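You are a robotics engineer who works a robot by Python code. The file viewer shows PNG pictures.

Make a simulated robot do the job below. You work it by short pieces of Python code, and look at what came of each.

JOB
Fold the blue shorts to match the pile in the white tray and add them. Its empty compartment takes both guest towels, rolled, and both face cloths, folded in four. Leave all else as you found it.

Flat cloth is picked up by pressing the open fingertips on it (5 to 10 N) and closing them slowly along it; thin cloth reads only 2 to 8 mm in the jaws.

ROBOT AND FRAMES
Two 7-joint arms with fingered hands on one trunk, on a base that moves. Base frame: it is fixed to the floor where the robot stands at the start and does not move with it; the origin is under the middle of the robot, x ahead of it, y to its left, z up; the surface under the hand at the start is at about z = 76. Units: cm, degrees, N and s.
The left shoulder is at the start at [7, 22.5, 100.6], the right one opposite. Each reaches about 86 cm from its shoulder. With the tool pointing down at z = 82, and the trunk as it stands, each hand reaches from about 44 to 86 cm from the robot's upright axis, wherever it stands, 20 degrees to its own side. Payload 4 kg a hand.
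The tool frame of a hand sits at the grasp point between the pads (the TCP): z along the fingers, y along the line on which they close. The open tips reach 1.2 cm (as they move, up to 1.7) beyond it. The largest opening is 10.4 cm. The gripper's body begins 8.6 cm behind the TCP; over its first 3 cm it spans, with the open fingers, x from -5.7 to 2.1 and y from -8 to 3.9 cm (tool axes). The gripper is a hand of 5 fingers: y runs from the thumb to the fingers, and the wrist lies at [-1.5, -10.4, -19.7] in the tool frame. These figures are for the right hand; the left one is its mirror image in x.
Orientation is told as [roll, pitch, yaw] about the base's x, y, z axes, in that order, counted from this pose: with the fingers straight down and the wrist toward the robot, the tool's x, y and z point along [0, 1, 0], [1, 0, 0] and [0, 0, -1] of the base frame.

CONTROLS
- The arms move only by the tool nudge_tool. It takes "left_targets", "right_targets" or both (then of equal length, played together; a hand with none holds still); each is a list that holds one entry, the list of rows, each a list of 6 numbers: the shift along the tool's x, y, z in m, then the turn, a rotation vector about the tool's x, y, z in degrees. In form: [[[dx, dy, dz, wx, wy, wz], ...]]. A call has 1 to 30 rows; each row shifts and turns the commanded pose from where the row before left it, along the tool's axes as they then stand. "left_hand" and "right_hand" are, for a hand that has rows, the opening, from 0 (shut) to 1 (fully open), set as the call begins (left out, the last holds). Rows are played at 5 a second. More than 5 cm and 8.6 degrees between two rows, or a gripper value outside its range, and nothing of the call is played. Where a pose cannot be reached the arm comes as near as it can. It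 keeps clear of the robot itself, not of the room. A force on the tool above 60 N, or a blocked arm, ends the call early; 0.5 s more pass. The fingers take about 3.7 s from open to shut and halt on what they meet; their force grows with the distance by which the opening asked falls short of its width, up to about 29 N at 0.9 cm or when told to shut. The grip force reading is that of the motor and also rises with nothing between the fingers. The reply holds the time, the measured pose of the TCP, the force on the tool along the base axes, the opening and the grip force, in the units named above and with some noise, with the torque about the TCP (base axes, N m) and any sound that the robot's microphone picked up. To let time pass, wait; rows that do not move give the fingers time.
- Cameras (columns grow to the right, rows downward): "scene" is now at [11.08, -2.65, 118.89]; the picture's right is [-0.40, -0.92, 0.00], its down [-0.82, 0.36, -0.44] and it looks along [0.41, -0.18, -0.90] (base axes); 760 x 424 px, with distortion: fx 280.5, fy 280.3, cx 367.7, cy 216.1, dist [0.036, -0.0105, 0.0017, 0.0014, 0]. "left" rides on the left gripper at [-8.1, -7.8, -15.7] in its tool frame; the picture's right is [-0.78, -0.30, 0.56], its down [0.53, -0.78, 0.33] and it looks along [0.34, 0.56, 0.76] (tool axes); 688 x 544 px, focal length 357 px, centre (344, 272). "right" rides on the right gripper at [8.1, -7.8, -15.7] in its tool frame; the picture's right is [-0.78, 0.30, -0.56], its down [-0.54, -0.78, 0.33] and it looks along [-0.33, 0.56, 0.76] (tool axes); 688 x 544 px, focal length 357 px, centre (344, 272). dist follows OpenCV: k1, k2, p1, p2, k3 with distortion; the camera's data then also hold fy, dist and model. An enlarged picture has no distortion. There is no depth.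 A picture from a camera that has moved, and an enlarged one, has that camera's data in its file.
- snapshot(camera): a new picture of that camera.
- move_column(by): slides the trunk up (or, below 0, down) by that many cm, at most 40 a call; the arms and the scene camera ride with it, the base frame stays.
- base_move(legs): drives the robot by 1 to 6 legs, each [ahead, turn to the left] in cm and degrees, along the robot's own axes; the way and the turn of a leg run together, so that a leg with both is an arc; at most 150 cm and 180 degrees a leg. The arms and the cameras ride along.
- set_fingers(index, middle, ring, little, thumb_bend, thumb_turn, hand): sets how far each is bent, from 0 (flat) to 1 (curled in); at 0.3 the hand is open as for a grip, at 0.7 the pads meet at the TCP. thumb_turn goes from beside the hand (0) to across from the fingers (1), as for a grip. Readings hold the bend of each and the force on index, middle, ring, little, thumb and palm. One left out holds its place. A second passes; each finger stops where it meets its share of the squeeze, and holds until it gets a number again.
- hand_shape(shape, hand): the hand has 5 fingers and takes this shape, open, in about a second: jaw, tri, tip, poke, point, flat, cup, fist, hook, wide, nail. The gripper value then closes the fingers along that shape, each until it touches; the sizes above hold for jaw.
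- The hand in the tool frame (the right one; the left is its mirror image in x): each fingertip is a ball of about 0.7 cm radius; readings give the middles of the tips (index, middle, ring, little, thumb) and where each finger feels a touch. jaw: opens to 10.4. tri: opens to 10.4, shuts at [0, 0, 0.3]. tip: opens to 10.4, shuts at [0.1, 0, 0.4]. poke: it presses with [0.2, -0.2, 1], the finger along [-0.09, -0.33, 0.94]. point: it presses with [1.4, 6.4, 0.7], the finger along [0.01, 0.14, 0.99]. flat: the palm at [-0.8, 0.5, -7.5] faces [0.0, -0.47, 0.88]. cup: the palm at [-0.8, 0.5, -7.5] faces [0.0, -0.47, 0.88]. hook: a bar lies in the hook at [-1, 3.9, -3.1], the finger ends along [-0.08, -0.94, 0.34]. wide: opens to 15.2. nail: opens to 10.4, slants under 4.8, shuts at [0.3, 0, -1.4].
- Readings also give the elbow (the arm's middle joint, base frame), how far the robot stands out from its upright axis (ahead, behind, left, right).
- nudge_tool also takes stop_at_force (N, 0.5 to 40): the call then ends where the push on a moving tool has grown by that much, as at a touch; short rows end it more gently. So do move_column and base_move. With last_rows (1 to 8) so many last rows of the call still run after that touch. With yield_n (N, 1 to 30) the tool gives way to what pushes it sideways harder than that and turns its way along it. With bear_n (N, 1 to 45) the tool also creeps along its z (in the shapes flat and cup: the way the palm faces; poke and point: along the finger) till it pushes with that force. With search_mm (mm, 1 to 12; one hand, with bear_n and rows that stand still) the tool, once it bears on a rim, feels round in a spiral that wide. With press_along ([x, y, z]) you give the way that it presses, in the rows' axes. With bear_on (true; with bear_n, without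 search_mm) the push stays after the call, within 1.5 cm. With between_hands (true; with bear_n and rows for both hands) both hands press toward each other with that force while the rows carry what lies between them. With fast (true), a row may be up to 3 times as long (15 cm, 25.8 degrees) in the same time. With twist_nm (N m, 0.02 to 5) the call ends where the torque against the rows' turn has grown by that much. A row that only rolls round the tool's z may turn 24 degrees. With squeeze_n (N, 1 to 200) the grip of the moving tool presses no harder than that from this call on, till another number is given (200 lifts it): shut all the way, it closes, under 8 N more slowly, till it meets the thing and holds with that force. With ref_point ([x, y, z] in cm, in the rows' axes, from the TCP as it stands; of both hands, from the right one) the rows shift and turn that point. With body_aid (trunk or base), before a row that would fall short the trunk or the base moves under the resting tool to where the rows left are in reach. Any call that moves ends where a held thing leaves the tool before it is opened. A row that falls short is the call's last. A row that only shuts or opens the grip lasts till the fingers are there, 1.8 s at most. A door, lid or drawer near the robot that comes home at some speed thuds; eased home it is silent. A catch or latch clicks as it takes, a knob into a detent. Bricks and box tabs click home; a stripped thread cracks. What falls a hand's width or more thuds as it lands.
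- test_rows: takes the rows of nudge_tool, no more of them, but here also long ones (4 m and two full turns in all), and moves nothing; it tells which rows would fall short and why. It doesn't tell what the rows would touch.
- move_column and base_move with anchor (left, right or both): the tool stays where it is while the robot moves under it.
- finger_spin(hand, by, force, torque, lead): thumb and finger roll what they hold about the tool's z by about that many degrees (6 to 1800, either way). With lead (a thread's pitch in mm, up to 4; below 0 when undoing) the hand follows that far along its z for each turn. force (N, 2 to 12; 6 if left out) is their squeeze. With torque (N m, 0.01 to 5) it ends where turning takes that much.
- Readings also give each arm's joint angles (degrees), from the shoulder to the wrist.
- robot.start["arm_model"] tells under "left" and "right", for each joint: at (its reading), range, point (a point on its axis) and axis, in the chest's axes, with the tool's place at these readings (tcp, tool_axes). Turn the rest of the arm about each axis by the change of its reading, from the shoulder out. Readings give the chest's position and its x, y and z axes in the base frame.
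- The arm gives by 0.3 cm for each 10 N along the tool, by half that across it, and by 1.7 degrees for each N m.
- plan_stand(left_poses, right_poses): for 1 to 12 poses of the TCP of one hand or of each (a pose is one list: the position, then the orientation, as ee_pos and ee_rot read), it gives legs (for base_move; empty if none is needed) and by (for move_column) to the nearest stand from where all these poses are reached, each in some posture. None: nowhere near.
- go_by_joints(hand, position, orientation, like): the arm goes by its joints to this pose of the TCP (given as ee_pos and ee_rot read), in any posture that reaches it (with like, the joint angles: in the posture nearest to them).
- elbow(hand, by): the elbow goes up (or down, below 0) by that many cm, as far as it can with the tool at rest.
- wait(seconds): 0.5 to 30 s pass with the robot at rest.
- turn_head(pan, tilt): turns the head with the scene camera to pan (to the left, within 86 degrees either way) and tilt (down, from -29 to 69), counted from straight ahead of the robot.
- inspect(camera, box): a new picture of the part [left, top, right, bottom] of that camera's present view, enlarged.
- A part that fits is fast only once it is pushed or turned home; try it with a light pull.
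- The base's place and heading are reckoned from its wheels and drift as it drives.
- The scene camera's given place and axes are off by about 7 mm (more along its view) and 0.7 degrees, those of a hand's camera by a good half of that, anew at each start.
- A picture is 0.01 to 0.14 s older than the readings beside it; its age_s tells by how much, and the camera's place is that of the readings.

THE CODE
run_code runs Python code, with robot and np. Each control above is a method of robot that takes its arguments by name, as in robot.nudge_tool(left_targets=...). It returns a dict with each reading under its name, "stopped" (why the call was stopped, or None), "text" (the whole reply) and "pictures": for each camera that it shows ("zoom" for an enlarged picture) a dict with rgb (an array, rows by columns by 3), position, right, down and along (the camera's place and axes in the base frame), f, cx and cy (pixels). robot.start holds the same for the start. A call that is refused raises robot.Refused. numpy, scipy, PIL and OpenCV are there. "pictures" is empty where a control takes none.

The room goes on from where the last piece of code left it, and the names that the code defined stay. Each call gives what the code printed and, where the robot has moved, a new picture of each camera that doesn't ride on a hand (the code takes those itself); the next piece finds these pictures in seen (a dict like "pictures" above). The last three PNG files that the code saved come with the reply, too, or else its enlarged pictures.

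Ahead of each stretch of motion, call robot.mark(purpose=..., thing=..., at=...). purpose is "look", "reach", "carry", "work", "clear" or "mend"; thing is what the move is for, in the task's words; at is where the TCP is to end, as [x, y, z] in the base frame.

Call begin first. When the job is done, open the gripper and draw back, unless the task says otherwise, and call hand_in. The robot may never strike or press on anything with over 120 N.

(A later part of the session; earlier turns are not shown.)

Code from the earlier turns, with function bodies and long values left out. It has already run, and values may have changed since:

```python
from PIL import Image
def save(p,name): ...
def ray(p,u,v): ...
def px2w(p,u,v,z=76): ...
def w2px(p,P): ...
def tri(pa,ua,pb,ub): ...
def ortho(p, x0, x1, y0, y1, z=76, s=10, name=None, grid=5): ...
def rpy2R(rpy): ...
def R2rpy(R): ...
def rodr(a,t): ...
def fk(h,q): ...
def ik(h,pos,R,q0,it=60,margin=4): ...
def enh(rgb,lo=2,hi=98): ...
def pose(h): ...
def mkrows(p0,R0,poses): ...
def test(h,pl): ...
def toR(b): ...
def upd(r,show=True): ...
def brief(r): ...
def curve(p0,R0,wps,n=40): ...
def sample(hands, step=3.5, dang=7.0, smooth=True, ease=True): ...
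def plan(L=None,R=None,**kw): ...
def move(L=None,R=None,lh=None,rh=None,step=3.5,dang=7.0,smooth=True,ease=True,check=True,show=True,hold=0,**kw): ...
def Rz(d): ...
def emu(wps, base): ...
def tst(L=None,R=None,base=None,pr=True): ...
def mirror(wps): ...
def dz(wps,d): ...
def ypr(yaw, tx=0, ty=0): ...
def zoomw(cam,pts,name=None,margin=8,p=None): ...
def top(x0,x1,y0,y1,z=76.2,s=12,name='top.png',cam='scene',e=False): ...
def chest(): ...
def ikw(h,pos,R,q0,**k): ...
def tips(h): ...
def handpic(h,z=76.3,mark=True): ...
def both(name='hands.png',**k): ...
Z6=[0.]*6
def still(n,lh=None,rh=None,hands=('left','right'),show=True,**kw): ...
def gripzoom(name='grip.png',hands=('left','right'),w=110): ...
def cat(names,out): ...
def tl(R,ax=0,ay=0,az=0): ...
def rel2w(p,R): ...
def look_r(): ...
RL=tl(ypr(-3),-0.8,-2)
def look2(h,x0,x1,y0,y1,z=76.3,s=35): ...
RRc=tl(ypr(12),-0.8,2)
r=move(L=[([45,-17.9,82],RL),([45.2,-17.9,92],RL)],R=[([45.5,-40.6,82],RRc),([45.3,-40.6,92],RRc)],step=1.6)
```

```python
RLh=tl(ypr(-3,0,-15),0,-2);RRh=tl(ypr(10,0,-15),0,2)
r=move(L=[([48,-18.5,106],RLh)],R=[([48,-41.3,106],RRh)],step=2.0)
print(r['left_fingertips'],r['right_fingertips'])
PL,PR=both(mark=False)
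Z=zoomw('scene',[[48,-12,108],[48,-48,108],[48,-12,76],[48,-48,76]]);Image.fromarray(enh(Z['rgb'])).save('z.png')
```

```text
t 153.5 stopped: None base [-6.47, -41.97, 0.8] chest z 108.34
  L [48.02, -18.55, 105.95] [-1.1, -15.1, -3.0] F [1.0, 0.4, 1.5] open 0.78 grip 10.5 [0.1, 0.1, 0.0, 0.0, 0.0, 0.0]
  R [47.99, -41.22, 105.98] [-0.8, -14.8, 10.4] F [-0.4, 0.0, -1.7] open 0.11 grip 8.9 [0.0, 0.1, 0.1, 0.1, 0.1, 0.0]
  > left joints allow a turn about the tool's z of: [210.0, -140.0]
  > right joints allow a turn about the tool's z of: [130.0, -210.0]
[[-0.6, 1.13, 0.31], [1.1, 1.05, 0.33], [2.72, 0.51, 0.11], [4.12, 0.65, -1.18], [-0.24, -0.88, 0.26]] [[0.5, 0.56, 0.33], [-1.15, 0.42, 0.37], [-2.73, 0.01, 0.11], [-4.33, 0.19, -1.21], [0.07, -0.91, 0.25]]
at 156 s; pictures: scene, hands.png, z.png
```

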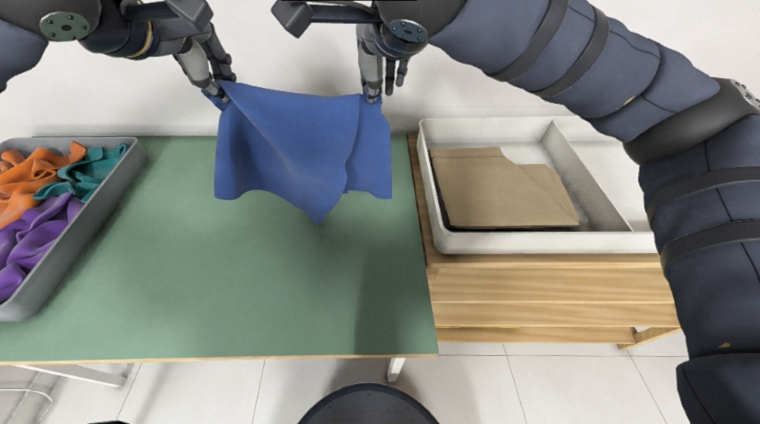

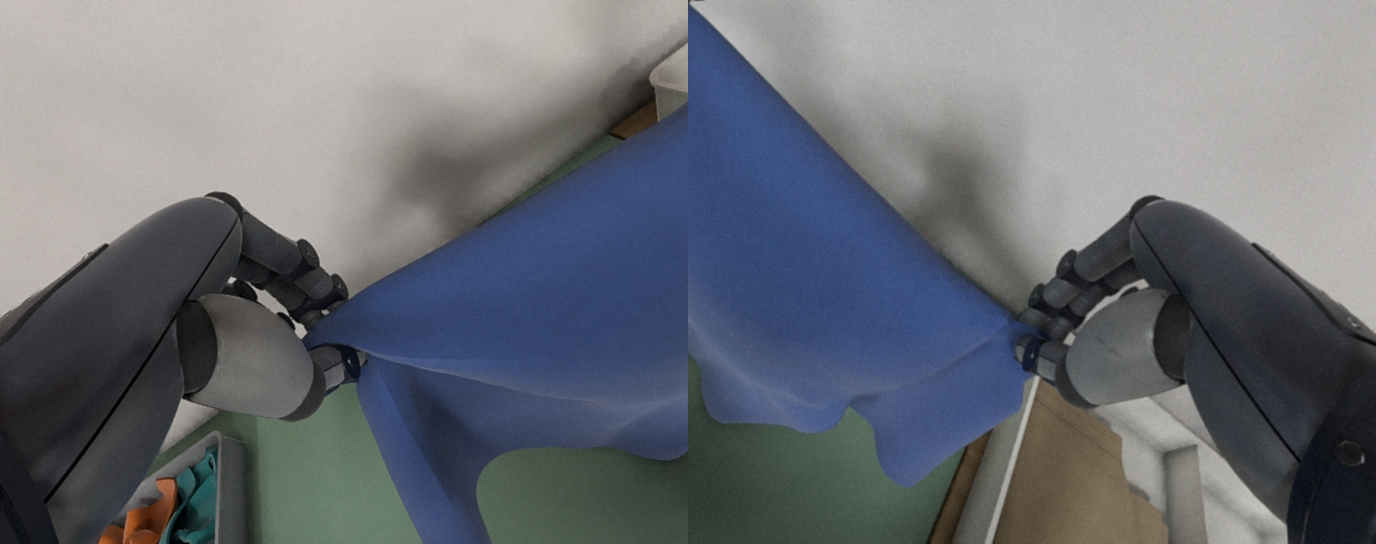

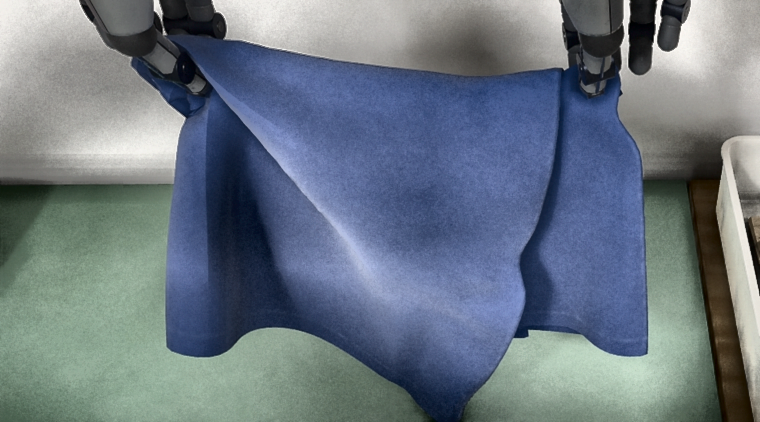

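```python
robot.mark(purpose='mend',thing='blue shorts, lay down to straighten the upper leg',at=[62.5,-40.7,79.6])
def pair(x,z,pit=0,yl=-17.9,d=22.7,roll=2): return ([x,yl,z],tl(ypr(-3,0,pit),0,-2)),([x,yl-d,z],tl(ypr(10,0,pit),0,roll))
W=[pair(42,108,-8),pair(37.5,107,0),pair(39.5,101.5,0),pair(47,93.5,0),pair(55,86,0),pair(62.5,79.8,0)]
r=move(L=[w[0] for w in W],R=[w[1] for w in W],step=2.2)
print(r['left_fingertips'],r['right_fingertips'])
PL,PR=both(mark=False)
Zs=top(22,72,-56,-8,z=76.6,s=16,name='top.png',e=True)
```

```text
t 161.6 stopped: None base [-6.48, -41.97, 0.8] chest z 108.24
  L [62.42, -17.92, 79.86] [-2.1, 0.2, -3.2] F [-0.6, 1.6, 3.6] open 0.34 grip 10.6 [0.0, 0.0, 0.0, 0.0, 0.0, 0.0]
  R [62.47, -40.77, 79.79] [1.8, 0.3, 9.9] F [-1.3, -0.8, -0.9] open 0.11 grip 8.6 [0.0, 0.0, 0.0, 0.1, 0.1, 0.0]
  > left joints allow a turn about the tool's z of: [70.0, -100.0]
  > right joints allow a turn about the tool's z of: [70.0, -70.0]
[[-0.59, 0.98, 0.37], [1.1, 0.78, 0.4], [2.78, 0.29, -0.02], [4.23, 0.34, -1.12], [-0.26, -0.97, 0.29]] [[0.5, 0.56, 0.33], [-1.15, 0.42, 0.37], [-2.73, 0.01, 0.11], [-4.33, 0.19, -1.21], [0.07, -0.91, 0.25]]
at 162 s; pictures: scene, hands.png, top.png
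```

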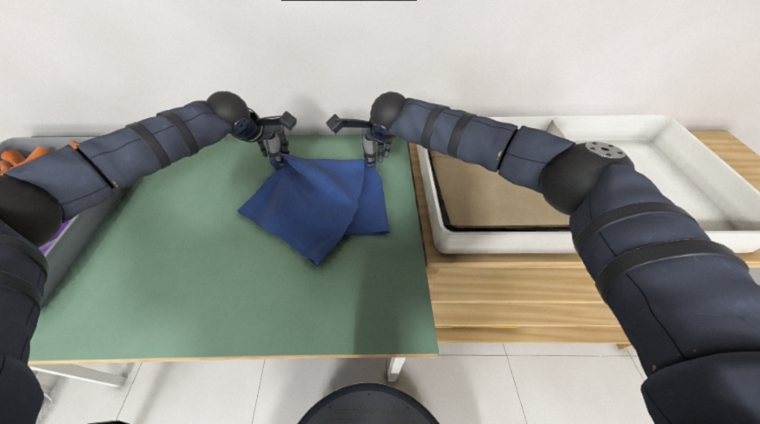

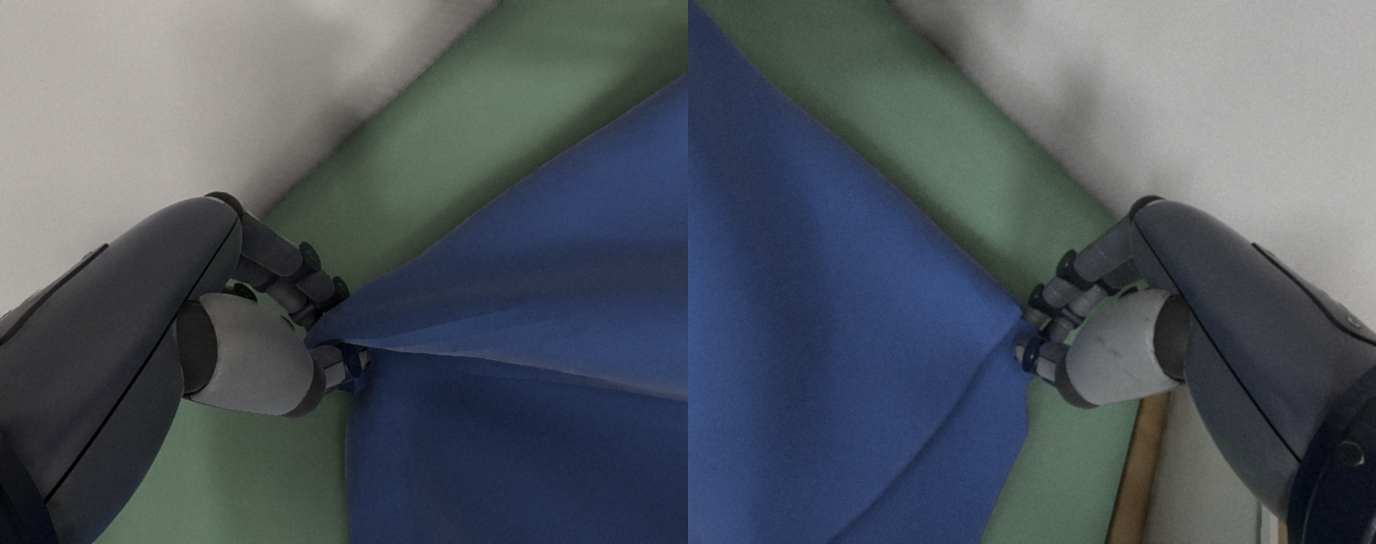

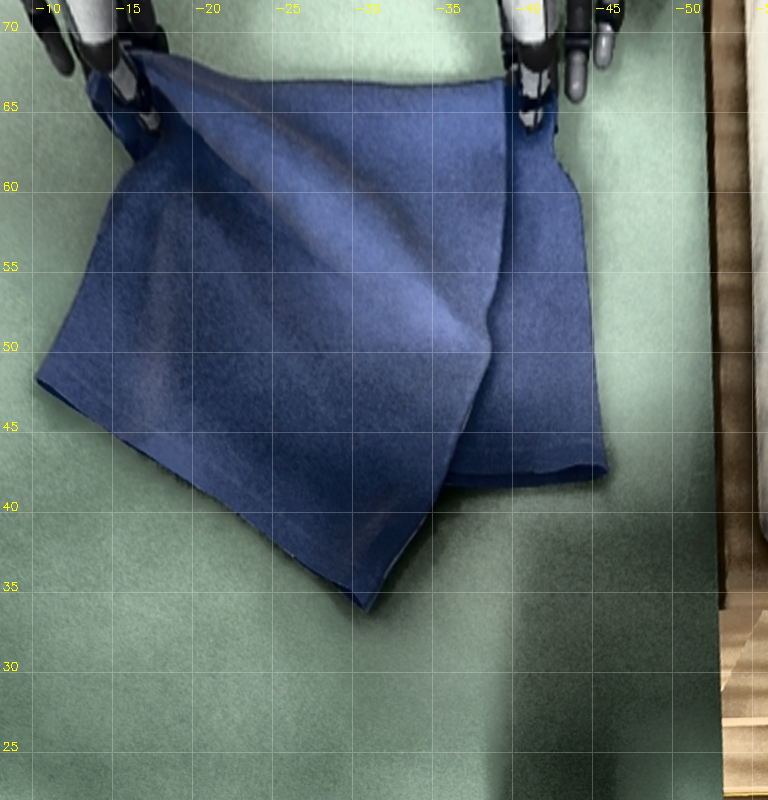

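```python
robot.mark(purpose='mend',thing='blue shorts, set the upper half on the fold line',at=[54.5,-36.5,78.3])
RR=tl(ypr(10),0,2)
r=move(R=[([62.5,-40.7,78.3],RR)],step=1.0,show=False)
r=move(R=[([62.5,-40.7,78.6],RR)],rh=0.3,step=0.3,hold=1,squeeze_n=200,show=False)
RR=tl(ypr(3),-0.8,0)
r=move(R=[([62,-40.7,82],tl(ypr(10),0,2)),([54.5,-38,83],RR)],rh=0.6,step=2)
A,B=look2('right',46,68,-47,-31,z=77)
PL,PR=both(z=77)
```

```text
t 165.5 stopped: None base [-6.47, -41.97, 0.8] chest z 108.2
  L [62.42, -17.91, 79.88] [-2.0, 0.1, -3.2] F [-0.2, 1.8, 3.6] open 0.3 grip 11.1 [0.0, 0.1, 0.0, 0.0, 0.1, 0.0]
  R [54.55, -38.01, 83.01] [0.1, -0.8, 3.0] F [1.4, -2.2, 0.8] open 6.04 grip 0.1 [0.0, 0.0, 0.0, 0.0, 0.0, 0.0]
  > right joints allow a turn about the tool's z of: [90.0, -120.0]
cams [  6.85 -41.61 128.01] [ 46.09 -30.34  98.54]
at 165 s; pictures: scene, ab.png, hands.png
```

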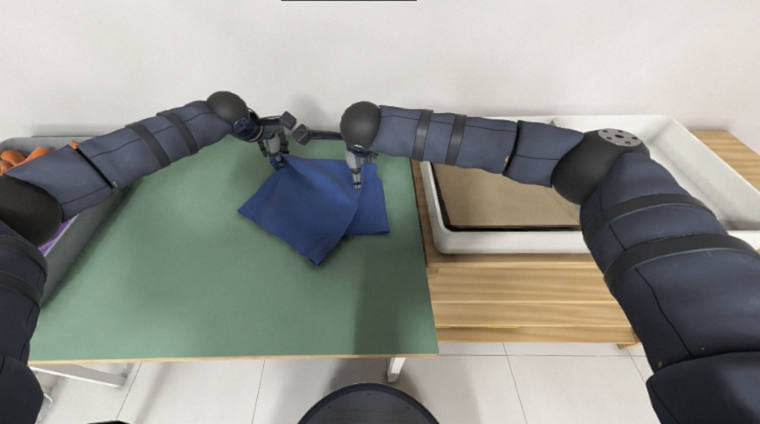

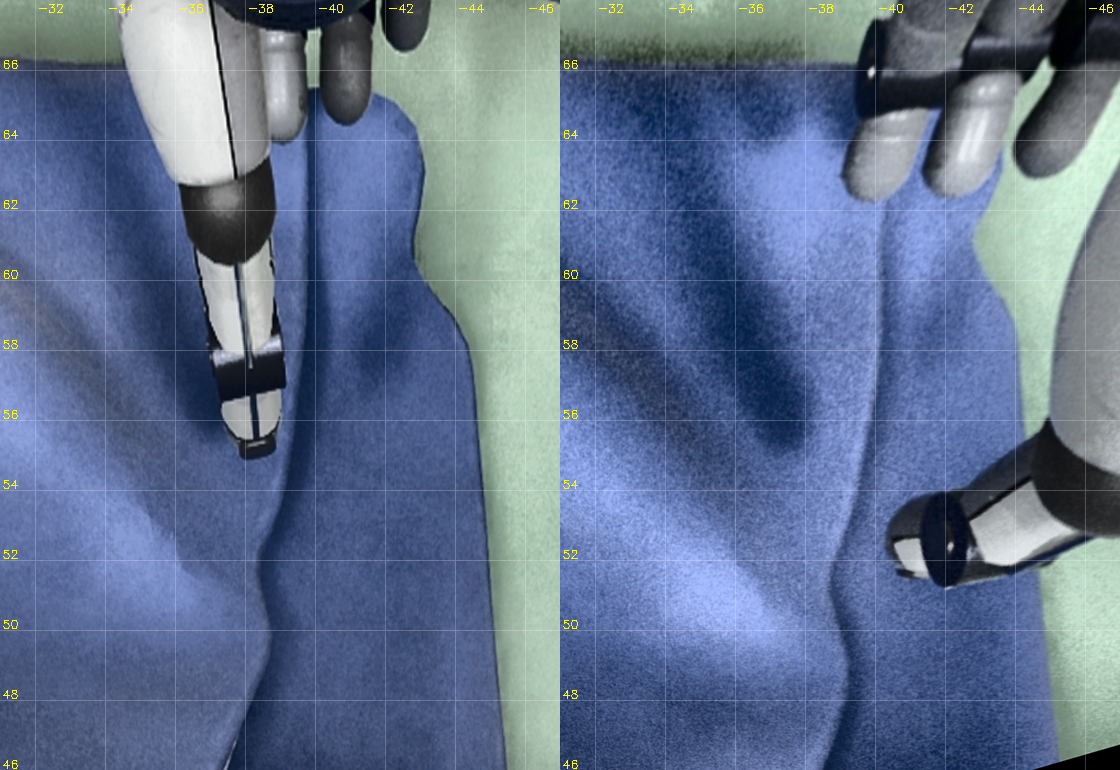

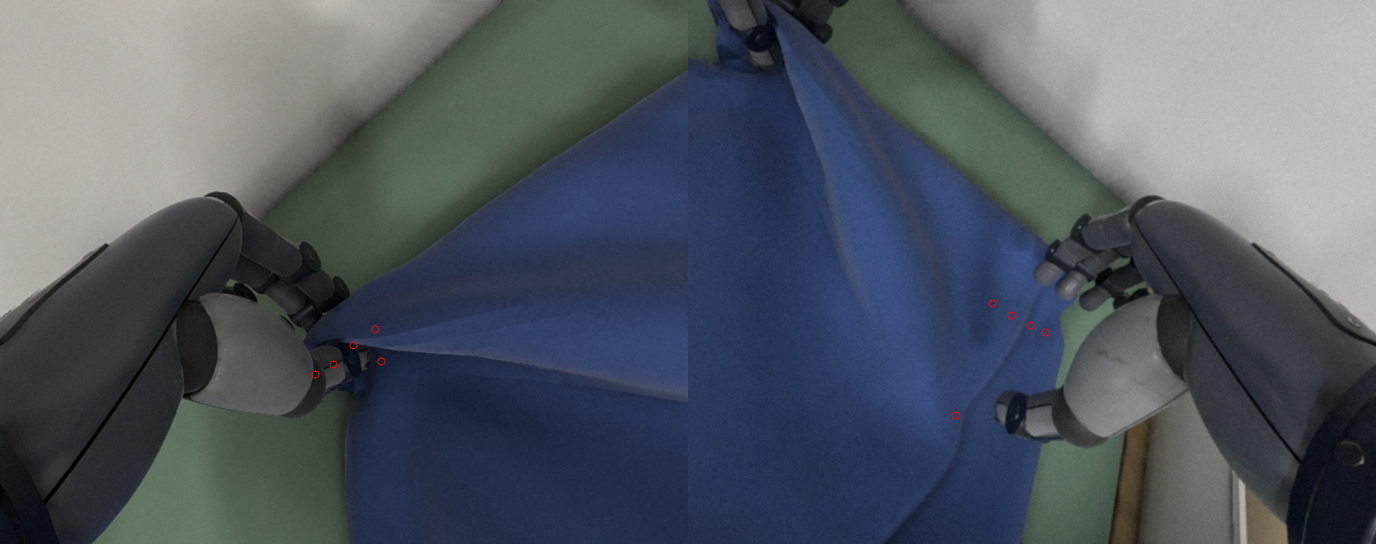

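```python
RR=tl(ypr(8),-0.5,0)
r=move(R=[([57,-37.1,80.5],RR),([57,-37.1,78.5],RR)],step=1.5,show=False)
r=still(4,hands=('right',),bear_n=4.5)
n=8
r=upd(robot.nudge_tool(right_targets=[[[0,0.023/n,0,0,0,0]]*n+[Z6]],right_hand=0.16,bear_n=4))
print(r['right_fingertips'])
gripzoom('g1.png',hands=('right',),w=130)
```

```text
t 168.4 stopped: None base [-6.47, -41.97, 0.8] chest z 108.2
  L [62.39, -17.91, 79.9] [-2.0, 0.1, -3.2] F [-0.3, 1.8, 3.5] open 0.3 grip 11.0 [0.1, 0.1, 0.0, 0.0, 0.1, 0.0]
  R [56.94, -37.08, 78.4] [0.0, -0.2, 8.1] F [0.7, -1.3, 2.7] open 5.4 grip 8.0 [0.1, 0.1, 0.1, 0.0, 0.1, 0.1]
  > right joints allow a turn about the tool's z of: [70.0, -100.0]
t 169.8 stopped: stopped in row 4 (right hand): the held thing left the tool; the commanded pose is now the measured one base [-6.47, -41.97, 0.8] chest z 108.2
  L [62.4, -17.91, 79.9] [-2.0, 0.1, -3.2] F [-0.3, 1.5, 3.4] open 0.3 grip 11.1 [0.0, 0.0, 0.0, 0.0, 0.0, 0.1]
  R [57.53, -36.93, 78.19] [0.0, -0.2, 8.0] F [1.1, -0.6, -0.2] open 1.06 grip 26.1 [0.1, 0.0, 0.0, 0.0, 0.1, 0.0]
  > right joints allow a turn about the tool's z of: [70.0, -90.0]
  > stopped in row 4 (right hand): the held thing left the tool; the commanded pose is now the measured one
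[[0.54, 0.89, 0.23], [-1.1, 0.98, 0.18], [-2.83, 0.99, 0.04], [-4.35, 1.22, -1.25], [0.07, 0.09, -0.19]]
at 170 s; pictures: scene, g1.png
```

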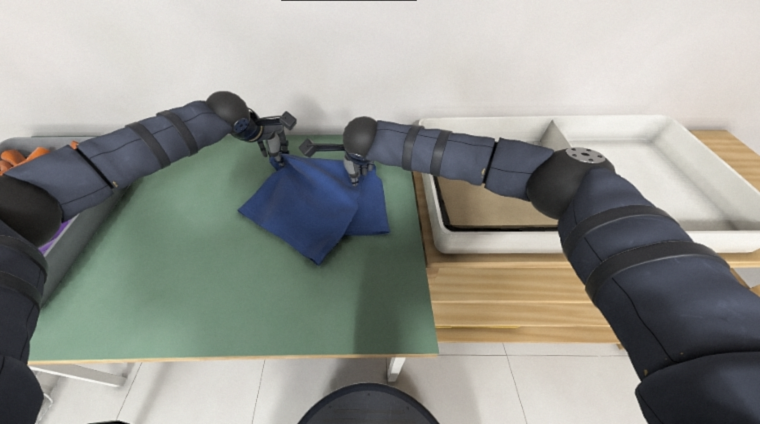

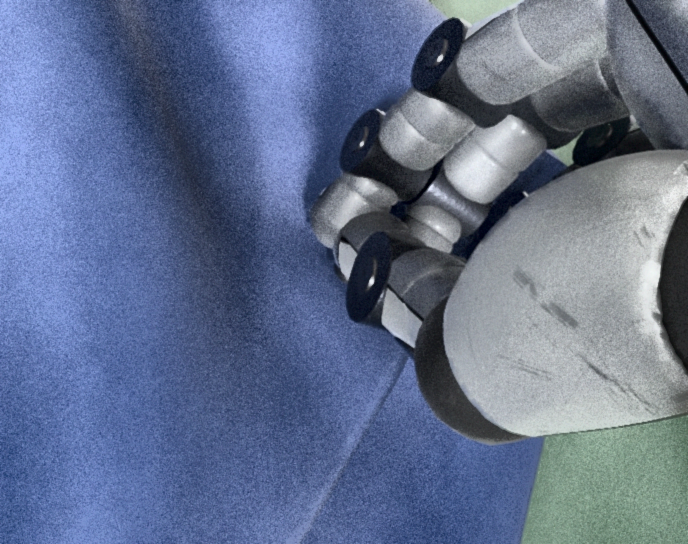

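```python
RR=tl(ypr(8),-1.5,0)
r=move(R=[([57,-37,79.8],RR),([55.7,-37,80],RR)],rh=0.62,step=0.35,hold=1,show=True)
r=move(R=[([55.7,-37,77.75],RR)],step=0.8,hold=1)
print(tips('right').round(2))
```

```text
t 173.6 stopped: None base [-6.47, -41.97, 0.8] chest z 108.2
  L [62.42, -17.9, 79.87] [-2.0, 0.1, -3.2] F [-0.1, 2.0, 3.3] open 0.29 grip 11.1 [0.0, 0.0, 0.1, 0.1, 0.0, 0.1]
  R [55.73, -37.03, 79.99] [-0.2, -1.2, 8.0] F [1.2, -0.1, -0.4] open 6.32 grip 0.0 [0.1, 0.0, 0.0, 0.1, 0.1, 0.0]
  > right joints allow a turn about the tool's z of: [80.0, -110.0]
t 174.6 stopped: None base [-6.47, -41.97, 0.8] chest z 108.22
  L [62.38, -17.9, 79.93] [-2.0, 0.1, -3.2] F [0.1, 1.9, 3.6] open 0.29 grip 10.7 [0.0, 0.1, 0.0, 0.0, 0.1, 0.0]
  R [55.72, -36.96, 78.0] [0.3, -1.8, 8.0] F [0.7, -1.7, 5.6] open 6.31 grip 0.1 [0.0, 0.1, 0.0, 0.0, 0.0, 0.0]
  > right joints allow a turn about the tool's z of: [80.0, -110.0]
[[ 59.41 -35.8   77.78]
 [ 59.79 -37.46  77.71]
 [ 60.07 -39.12  78.12]
 [ 60.47 -40.66  79.37]
 [ 51.74 -37.55  77.63]]
at 175 s; pictures: scene
```

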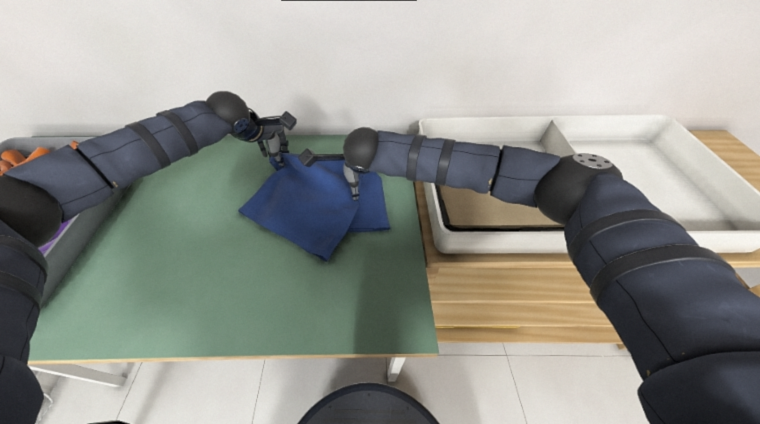

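```python
n=8
r=upd(robot.nudge_tool(right_targets=[[[0,0.022/n,0,0,0,0]]*n+[Z6]],right_hand=0.16,bear_n=5))
print(r['right_fingertips'])
gripzoom('g1.png',hands=('right',),w=150)
Zs=top(22,72,-56,-8,z=76.6,s=16,name='top.png',e=True)
```

```text
t 176.9 stopped: None base [-6.47, -41.97, 0.8] chest z 108.21
  L [62.37, -17.9, 79.93] [-2.0, 0.1, -3.2] F [-0.4, 1.9, 3.4] open 0.29 grip 11.4 [0.1, 0.0, 0.1, 0.0, 0.0, 0.0]
  R [57.81, -36.61, 77.9] [0.3, -1.7, 8.1] F [-1.2, -0.6, 4.7] open 0.74 grip 0.9 [0.0, 0.1, 0.0, 0.1, 0.1, 0.0]
  > right joints allow a turn about the tool's z of: [70.0, -90.0]
[[0.67, 0.64, 0.31], [-1.11, 0.75, 0.31], [-2.8, 0.27, 0.07], [-4.25, 0.39, -1.25], [0.08, -1.28, 0.18]]
at 177 s; pictures: scene, g1.png, top.png
```

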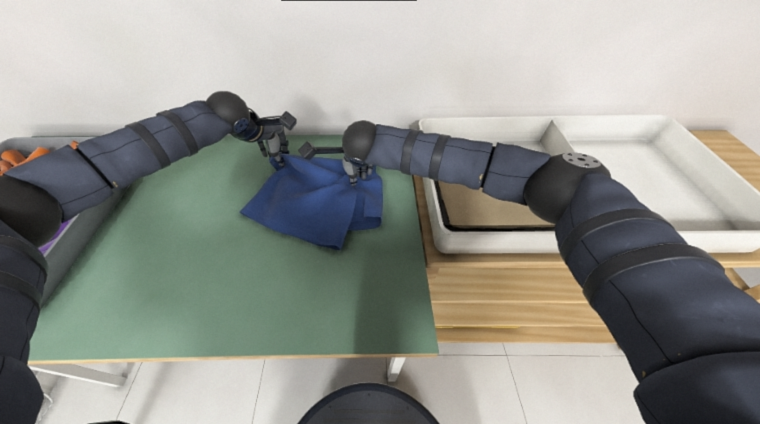

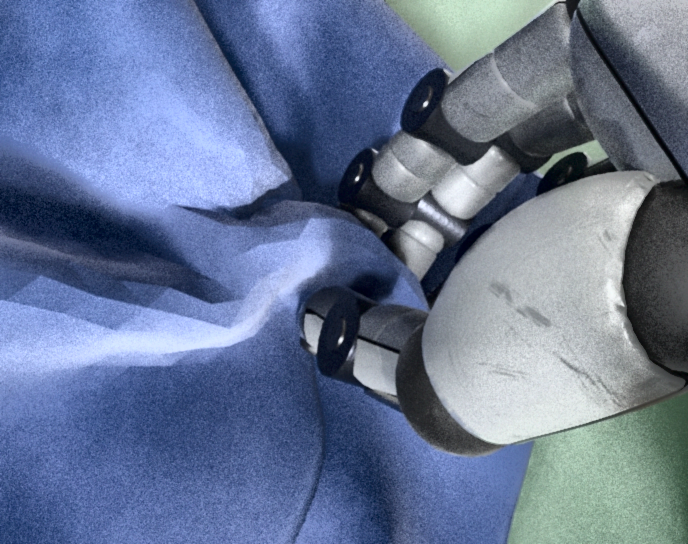

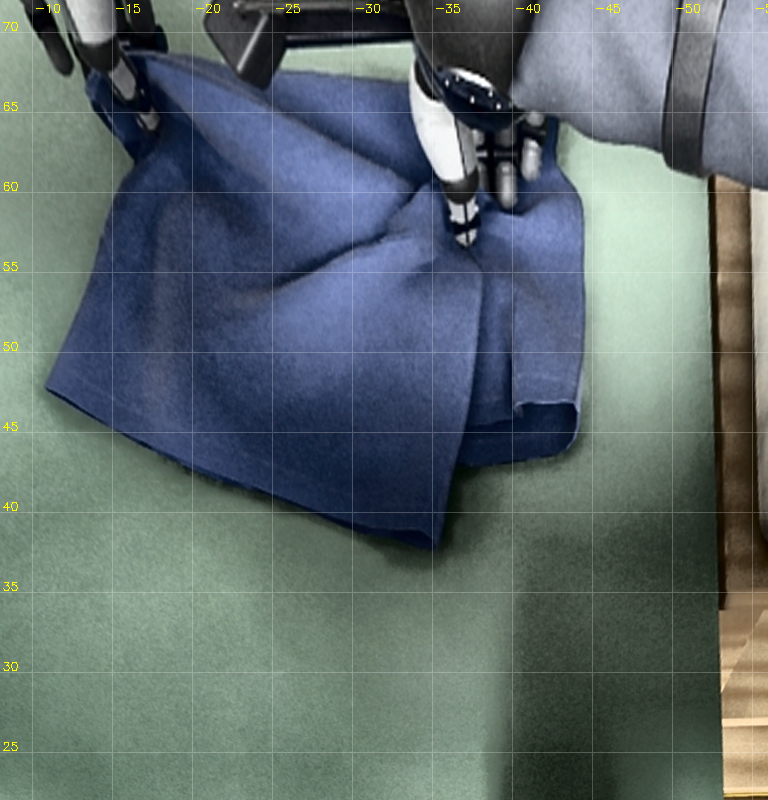

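```python
r=move(R=[([57.9,-36.6,78.5],RR)],step=0.6,show=False)
r=still(3,hands=('right',),rh=0,squeeze_n=9,show=False)
r=move(R=[([58.5,-36.9,81],RR),([59.5,-37.3,83],tl(ypr(15),0,3))],step=1.2)
print(r['right_fingertips'])
PL,PR=both(mark=False)
Zs=top(22,72,-56,-8,z=76.6,s=16,name='top.png',e=True)
```

```text
t 181.4 stopped: None base [-6.47, -41.97, 0.8] chest z 108.2
  L [62.42, -17.9, 79.88] [-2.0, 0.1, -3.2] F [0.0, 1.6, 3.4] open 0.29 grip 10.4 [0.1, 0.0, 0.0, 0.0, 0.0, 0.0]
  R [59.51, -37.33, 82.93] [3.1, 0.1, 14.8] F [-0.1, 0.2, -1.5] open 0.13 grip 9.0 [0.0, 0.0, 0.0, 0.0, 0.0, 0.0]
  > right joints allow a turn about the tool's z of: [80.0, -80.0]
[[0.65, 0.35, 0.41], [-1.03, 0.37, 0.38], [-2.84, -0.04, 0.02], [-4.18, 0.11, -1.26], [0.08, -1.32, 0.35]]
at 182 s; pictures: scene, hands.png, top.png
```

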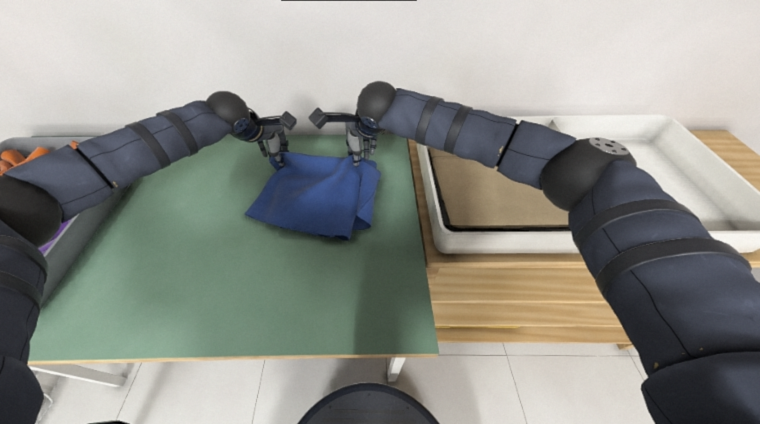

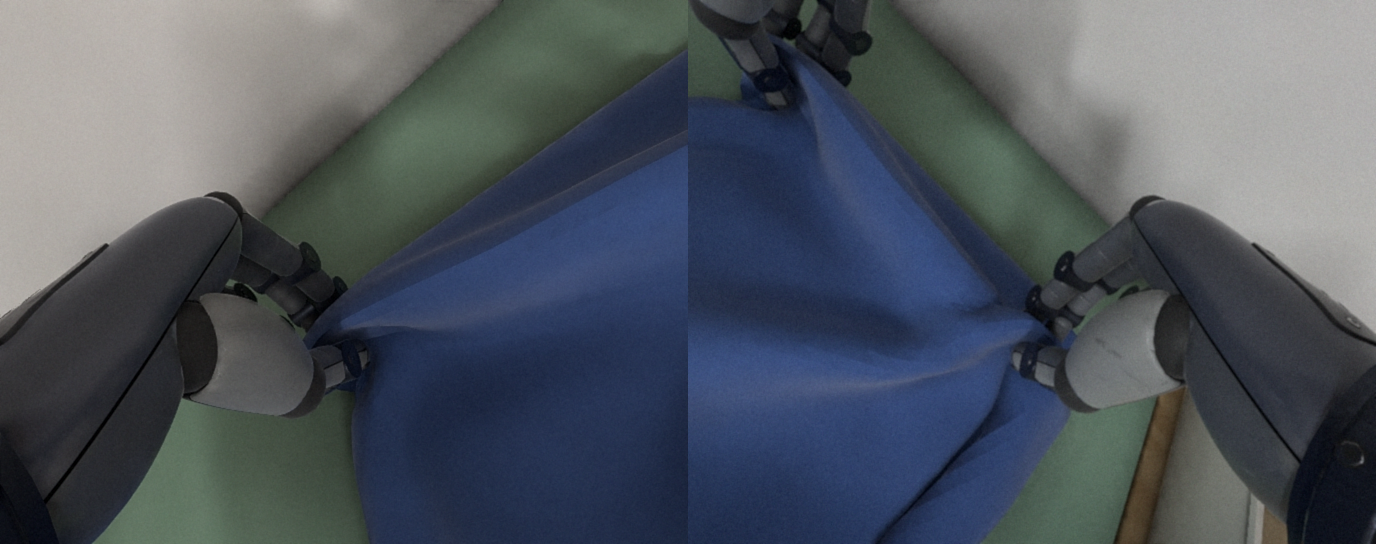

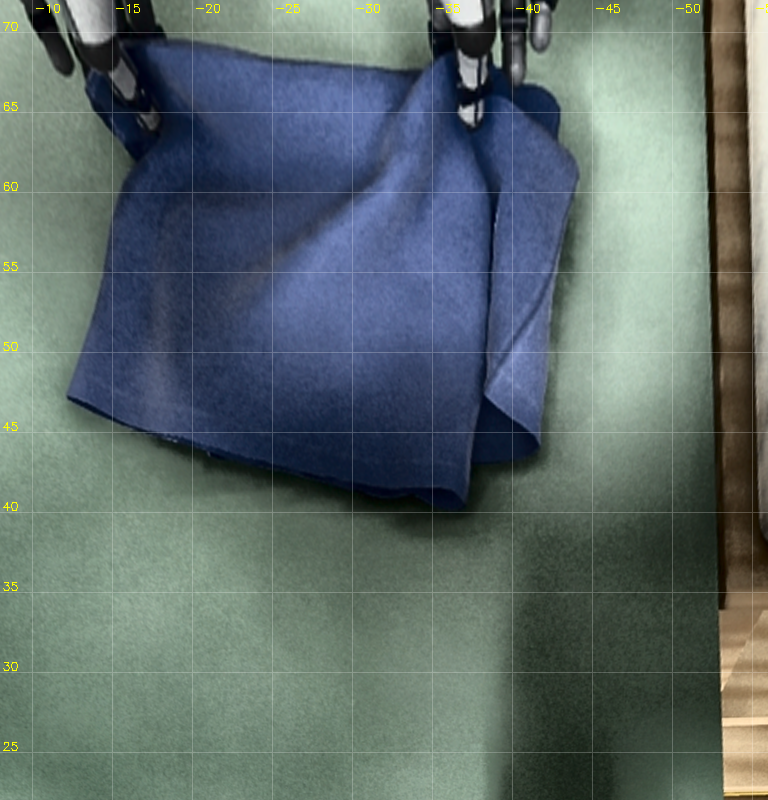

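```python
r=move(R=[([58.3,-36.8,80.5],RR),([57.6,-36.7,78.0],RR)],step=1.5,show=False)
n=9
r=upd(robot.nudge_tool(right_targets=[[[0,-0.026/n,0,0,0,0]]*n],right_hand=0.62,bear_n=3,squeeze_n=200))
RR=tl(ypr(50),-1,0)
r=move(R=[([54,-37.3,82],tl(ypr(12),-1)),([40,-37,84],RR)],rh=0.62,step=3,dang=8)
Zs=top(22,72,-56,-8,z=76.6,s=16,name='top.png',e=True)
PL,PR=both(mark=False)
```

```text
t 185.1 stopped: None base [-6.47, -41.97, 0.8] chest z 108.18
  L [62.41, -17.91, 79.87] [-2.0, 0.1, -3.2] F [-0.6, 1.4, 3.0] open 0.29 grip 11.3 [0.1, 0.1, 0.0, 0.0, 0.0, 0.0]
  R [55.1, -37.01, 77.92] [0.1, -1.6, 8.1] F [3.6, -1.1, 3.4] open 3.56 grip 1.4 [0.1, 0.1, 0.0, 0.0, 0.1, 0.1]
  > right joints allow a turn about the tool's z of: [80.0, -110.0]
t 187.6 stopped: None base [-6.47, -41.97, 0.8] chest z 108.04
  L [62.43, -17.91, 79.89] [-2.0, 0.1, -3.2] F [-0.1, 2.2, 3.1] open 0.29 grip 11.0 [0.0, 0.0, 0.0, 0.0, 0.0, 0.0]
  R [39.94, -37.02, 83.84] [-0.1, -0.9, 49.8] F [0.9, -0.2, -0.9] open 6.36 grip 0.1 [0.0, 0.0, 0.0, 0.0, 0.0, 0.0]
  > right joints allow a turn about the tool's z of: [130.0, -200.0]
at 188 s; pictures: scene, top.png, hands.png
```

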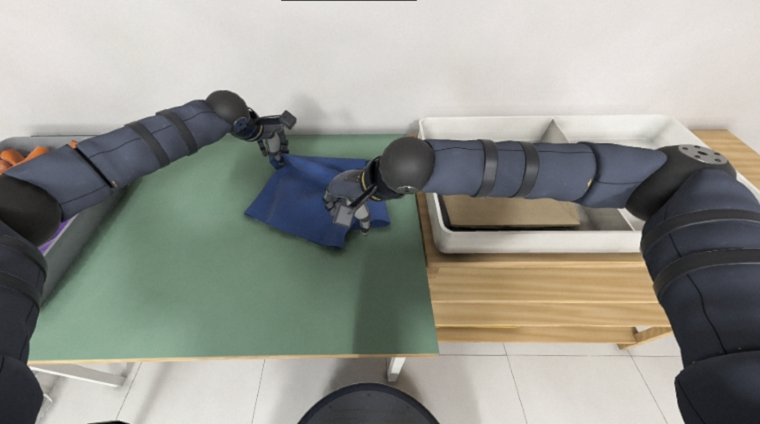

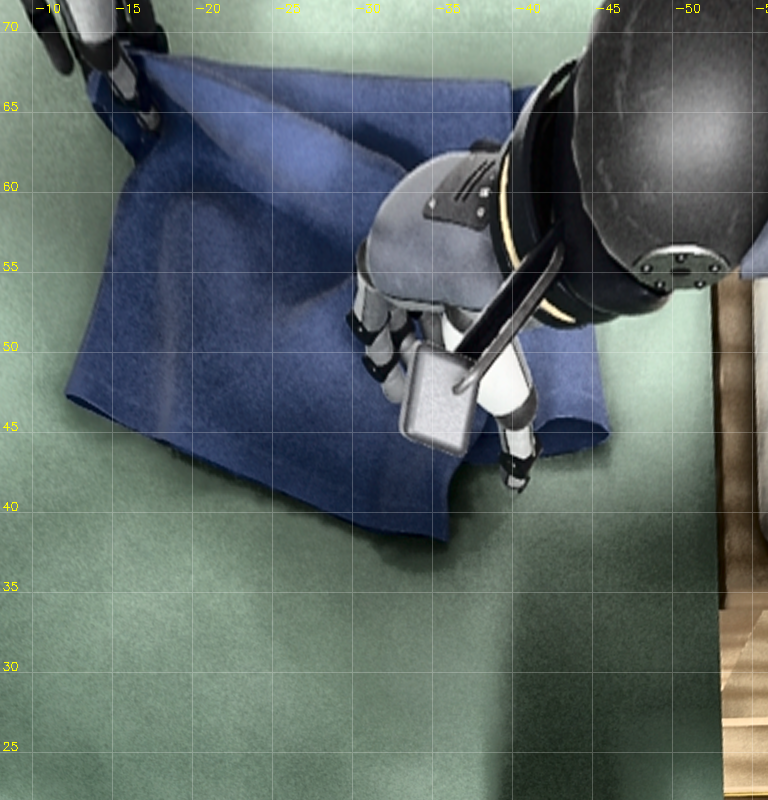

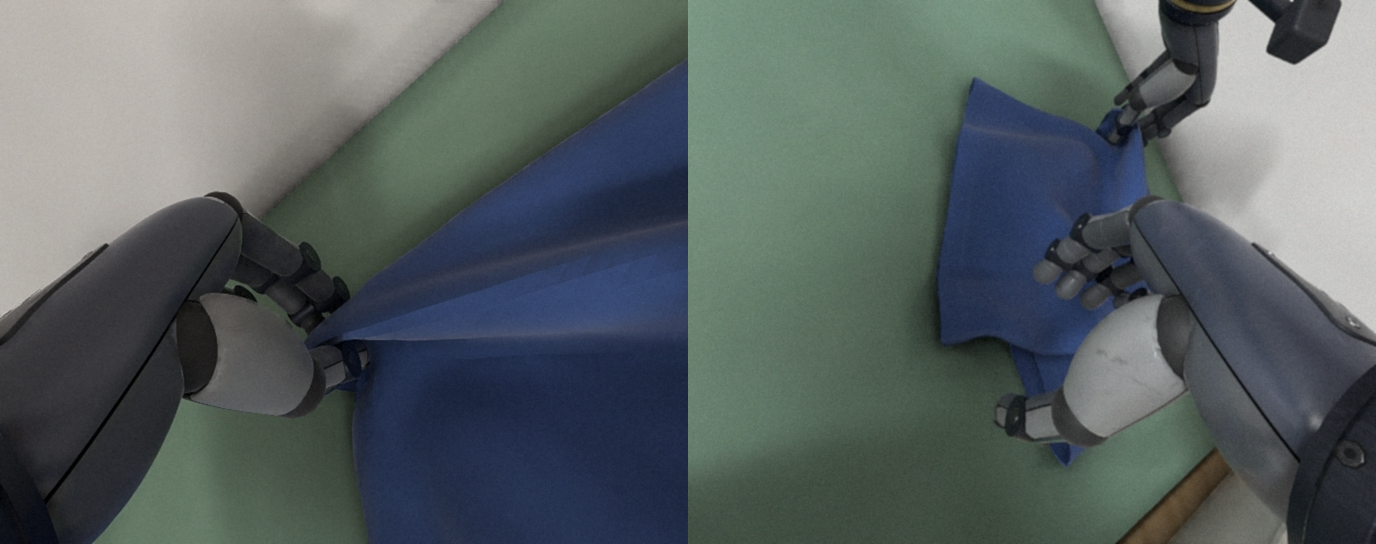

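```python
A,B=look2('right',33,51,-46,-24,z=76.3,s=30)
a=robot.inspect(camera='right',box=[220,230,400,470])['pictures']['zoom'];Image.fromarray(enh(a['rgb'])).save('z.png')
```

```text
cams [  6.85 -41.62 127.85] [ 28.49 -37.91  99.35]
at 188 s; pictures: ab.png, z.png
```

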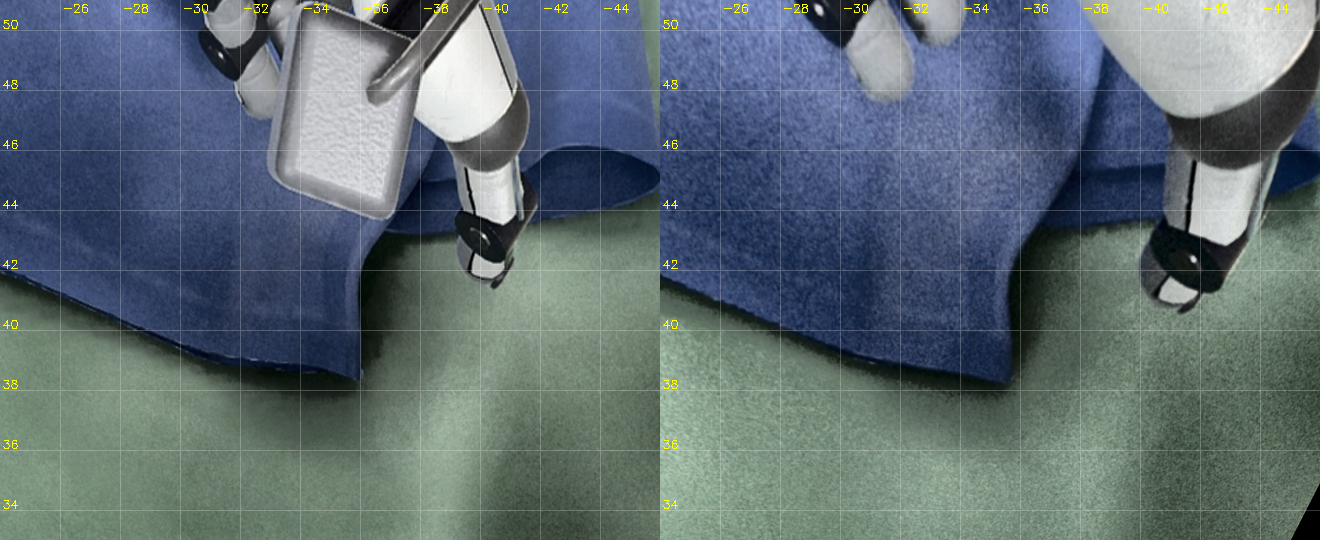

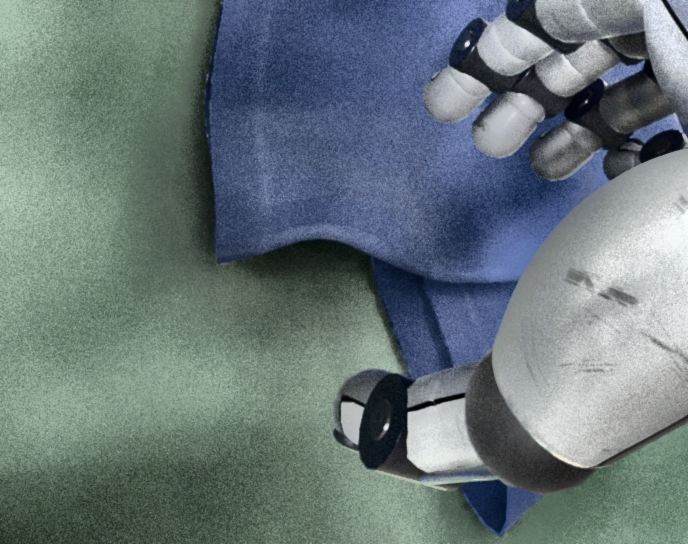

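```python
RR=tl(ypr(68),-3,0)
r=move(R=[([40.7,-32.2,81],RR),([40.7,-31.7,78.3],RR)],rh=0.56,step=1.6,hold=1,show=False)
F0=np.array(r['right_ft_force']);T0=np.array(r['right_ft_torque'])
r=still(7,hands=('right',),bear_n=6)
dF=np.array(r['right_ft_force'])-F0;dT=np.array(r['right_ft_torque'])-T0;p,R=pose('right')
print(dF,dT,'load at tool y',100*(R.T@dT)[0]/(R.T@dF)[2],tips('right').round(2))
gripzoom('g1.png',hands=('right',),w=130)
```

```text
t 191.1 stopped: None base [-6.47, -41.97, 0.8] chest z 108.16
  L [62.4, -17.91, 79.9] [-2.0, 0.1, -3.2] F [-0.5, 1.1, 3.1] open 0.29 grip 10.8 [0.1, 0.1, 0.1, 0.0, 0.0, 0.0]
  R [40.72, -31.63, 77.57] [-0.1, -3.2, 68.2] F [0.6, -1.2, 4.3] open 5.81 grip 0.0 [0.0, 0.0, 0.0, 0.0, 0.0, 0.0]
  > right joints allow a turn about the tool's z of: [160.0, -170.0]
[-0.2 -0.5  3.6] [-0.02 -0.11 -0.03] load at tool y 0.6135870586164003 [[ 41.55 -28.05  77.34]
 [ 43.06 -28.69  77.37]
 [ 44.67 -29.23  77.71]
 [ 46.04 -29.57  78.96]
 [ 39.41 -35.04  77.05]]
at 191 s; pictures: scene, g1.png
```

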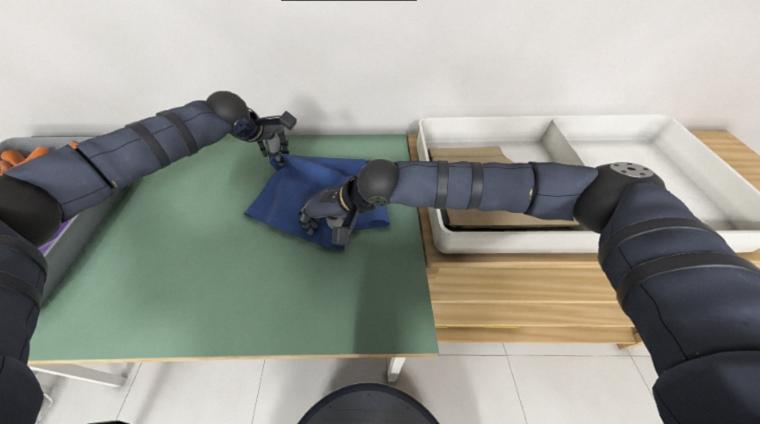

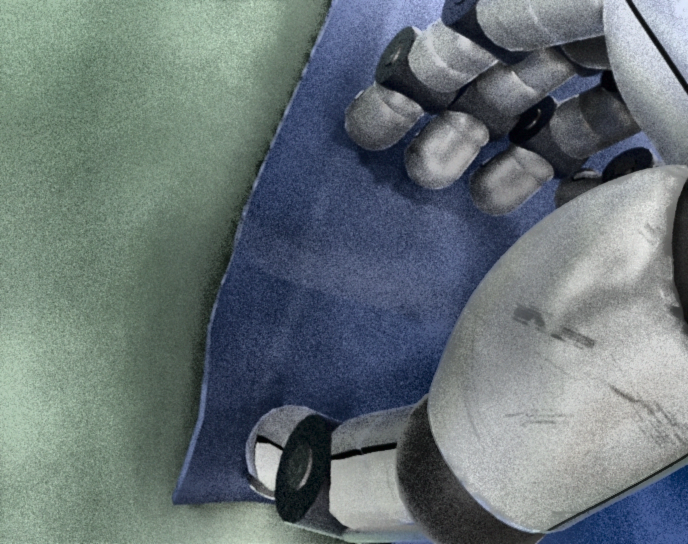

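```python
r=upd(robot.nudge_tool(right_targets=[[[0,0,0.001,-1.8,0,0]]+[Z6]*3],bear_n=6),False)
print(tips('right').round(2),r['right_ft_force'])
n=8
r=upd(robot.nudge_tool(right_targets=[[[0,0.021/n,0,0,0,0]]*n+[Z6]],right_hand=0.16,bear_n=5))
print(r['right_fingertips'])
gripzoom('g1.png',hands=('right',),w=110)
```

```text
[[ 41.47 -28.06  77.44]
 [ 42.9  -28.63  77.44]
 [ 44.58 -29.24  77.83]
 [ 45.95 -29.62  79.08]
 [ 39.34 -35.04  76.96]] [1.0, -2.4, 6.1]
t 194.5 stopped: None base [-6.47, -41.97, 0.8] chest z 108.16
  L [62.36, -17.92, 79.94] [-2.0, 0.1, -3.2] F [-0.3, 0.9, 3.0] open 0.29 grip 10.9 [0.1, 0.1, 0.1, 0.1, 0.0, 0.1]
  R [41.44, -29.67, 77.53] [-0.3, -4.9, 68.3] F [0.2, -0.9, 5.2] open 0.94 grip 1.4 [0.0, 0.0, 0.1, 0.0, 0.1, 0.0]
  > right joints allow a turn about the tool's z of: [160.0, -130.0]
[[0.61, 0.7, 0.28], [-1.07, 0.64, 0.13], [-2.77, 0.51, 0.05], [-4.33, 0.59, -1.13], [-0.03, -1.11, 0.21]]
at 195 s; pictures: scene, g1.png
```

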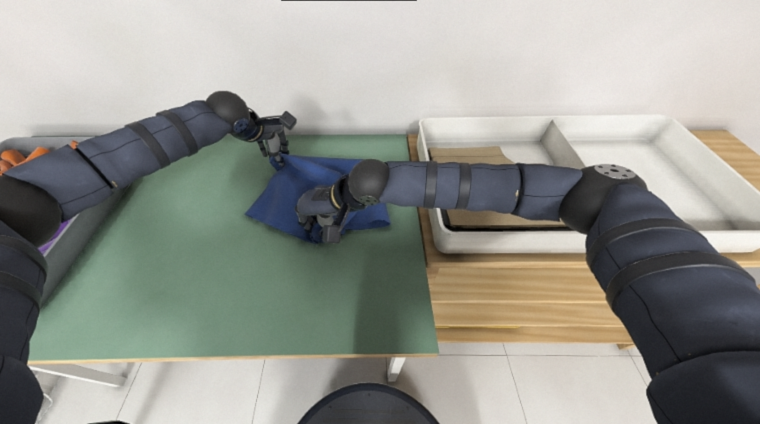

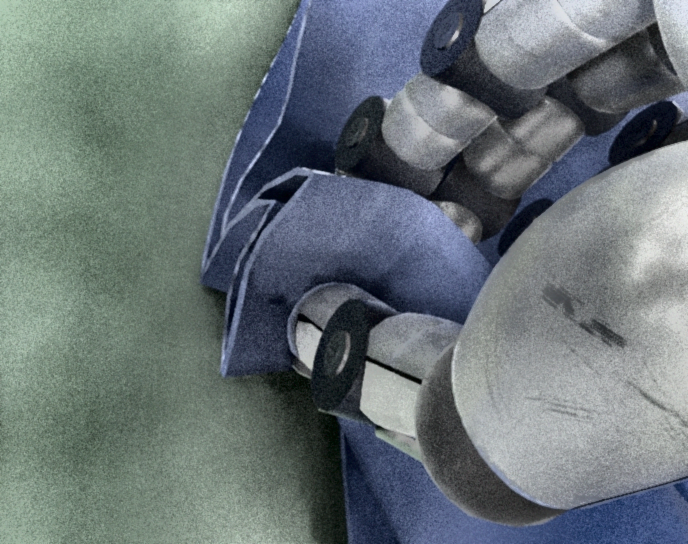

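```python
r=move(R=[([41.4,-29.7,77.9],tl(ypr(68),-4))],step=0.6,show=False)
r=still(3,hands=('right',),rh=0,squeeze_n=9,show=False)
RLk=pose('left')[1]
r=move(R=[([42.5,-31,82],tl(ypr(68),-2)),([49,-37,93],ypr(62,8,-8)),([59,-38,102],ypr(52,10,-18)),([68.5,-37.5,105],ypr(45,10,-28))],
       L=[([62.4,-17.9,80],RLk),([62.4,-17.9,81],RLk),([62.4,-17.9,83],RLk),([62.4,-17.9,84.5],RLk)],step=2.4)
PL,PR=both(mark=False)
Z=zoomw('scene',[[66,-10,108],[66,-48,108],[40,-10,76],[40,-48,76]]);Image.fromarray(enh(Z['rgb'])).resize((1520,848),Image.BICUBIC).save('z.png')
```

```text
t 200.6 stopped: None base [-6.47, -41.97, 0.8] chest z 108.1
  L [62.45, -18.02, 84.62] [-2.2, 0.1, -3.2] F [1.6, -3.2, 4.3] open 0.25 grip 10.7 [0.0, 0.0, 0.0, 0.0, 0.1, 0.0]
  R [68.51, -37.35, 104.82] [-14.2, -26.0, 51.1] F [-2.0, 1.9, -4.0] open 0.14 grip 9.1 [0.0, 0.0, 0.0, 0.1, 0.1, 0.0]
  > left joints allow a turn about the tool's z of: [80.0, -100.0]
  > right joints allow a turn about the tool's z of: [110.0, -50.0]
at 202 s; pictures: scene, hands.png, z.png
```

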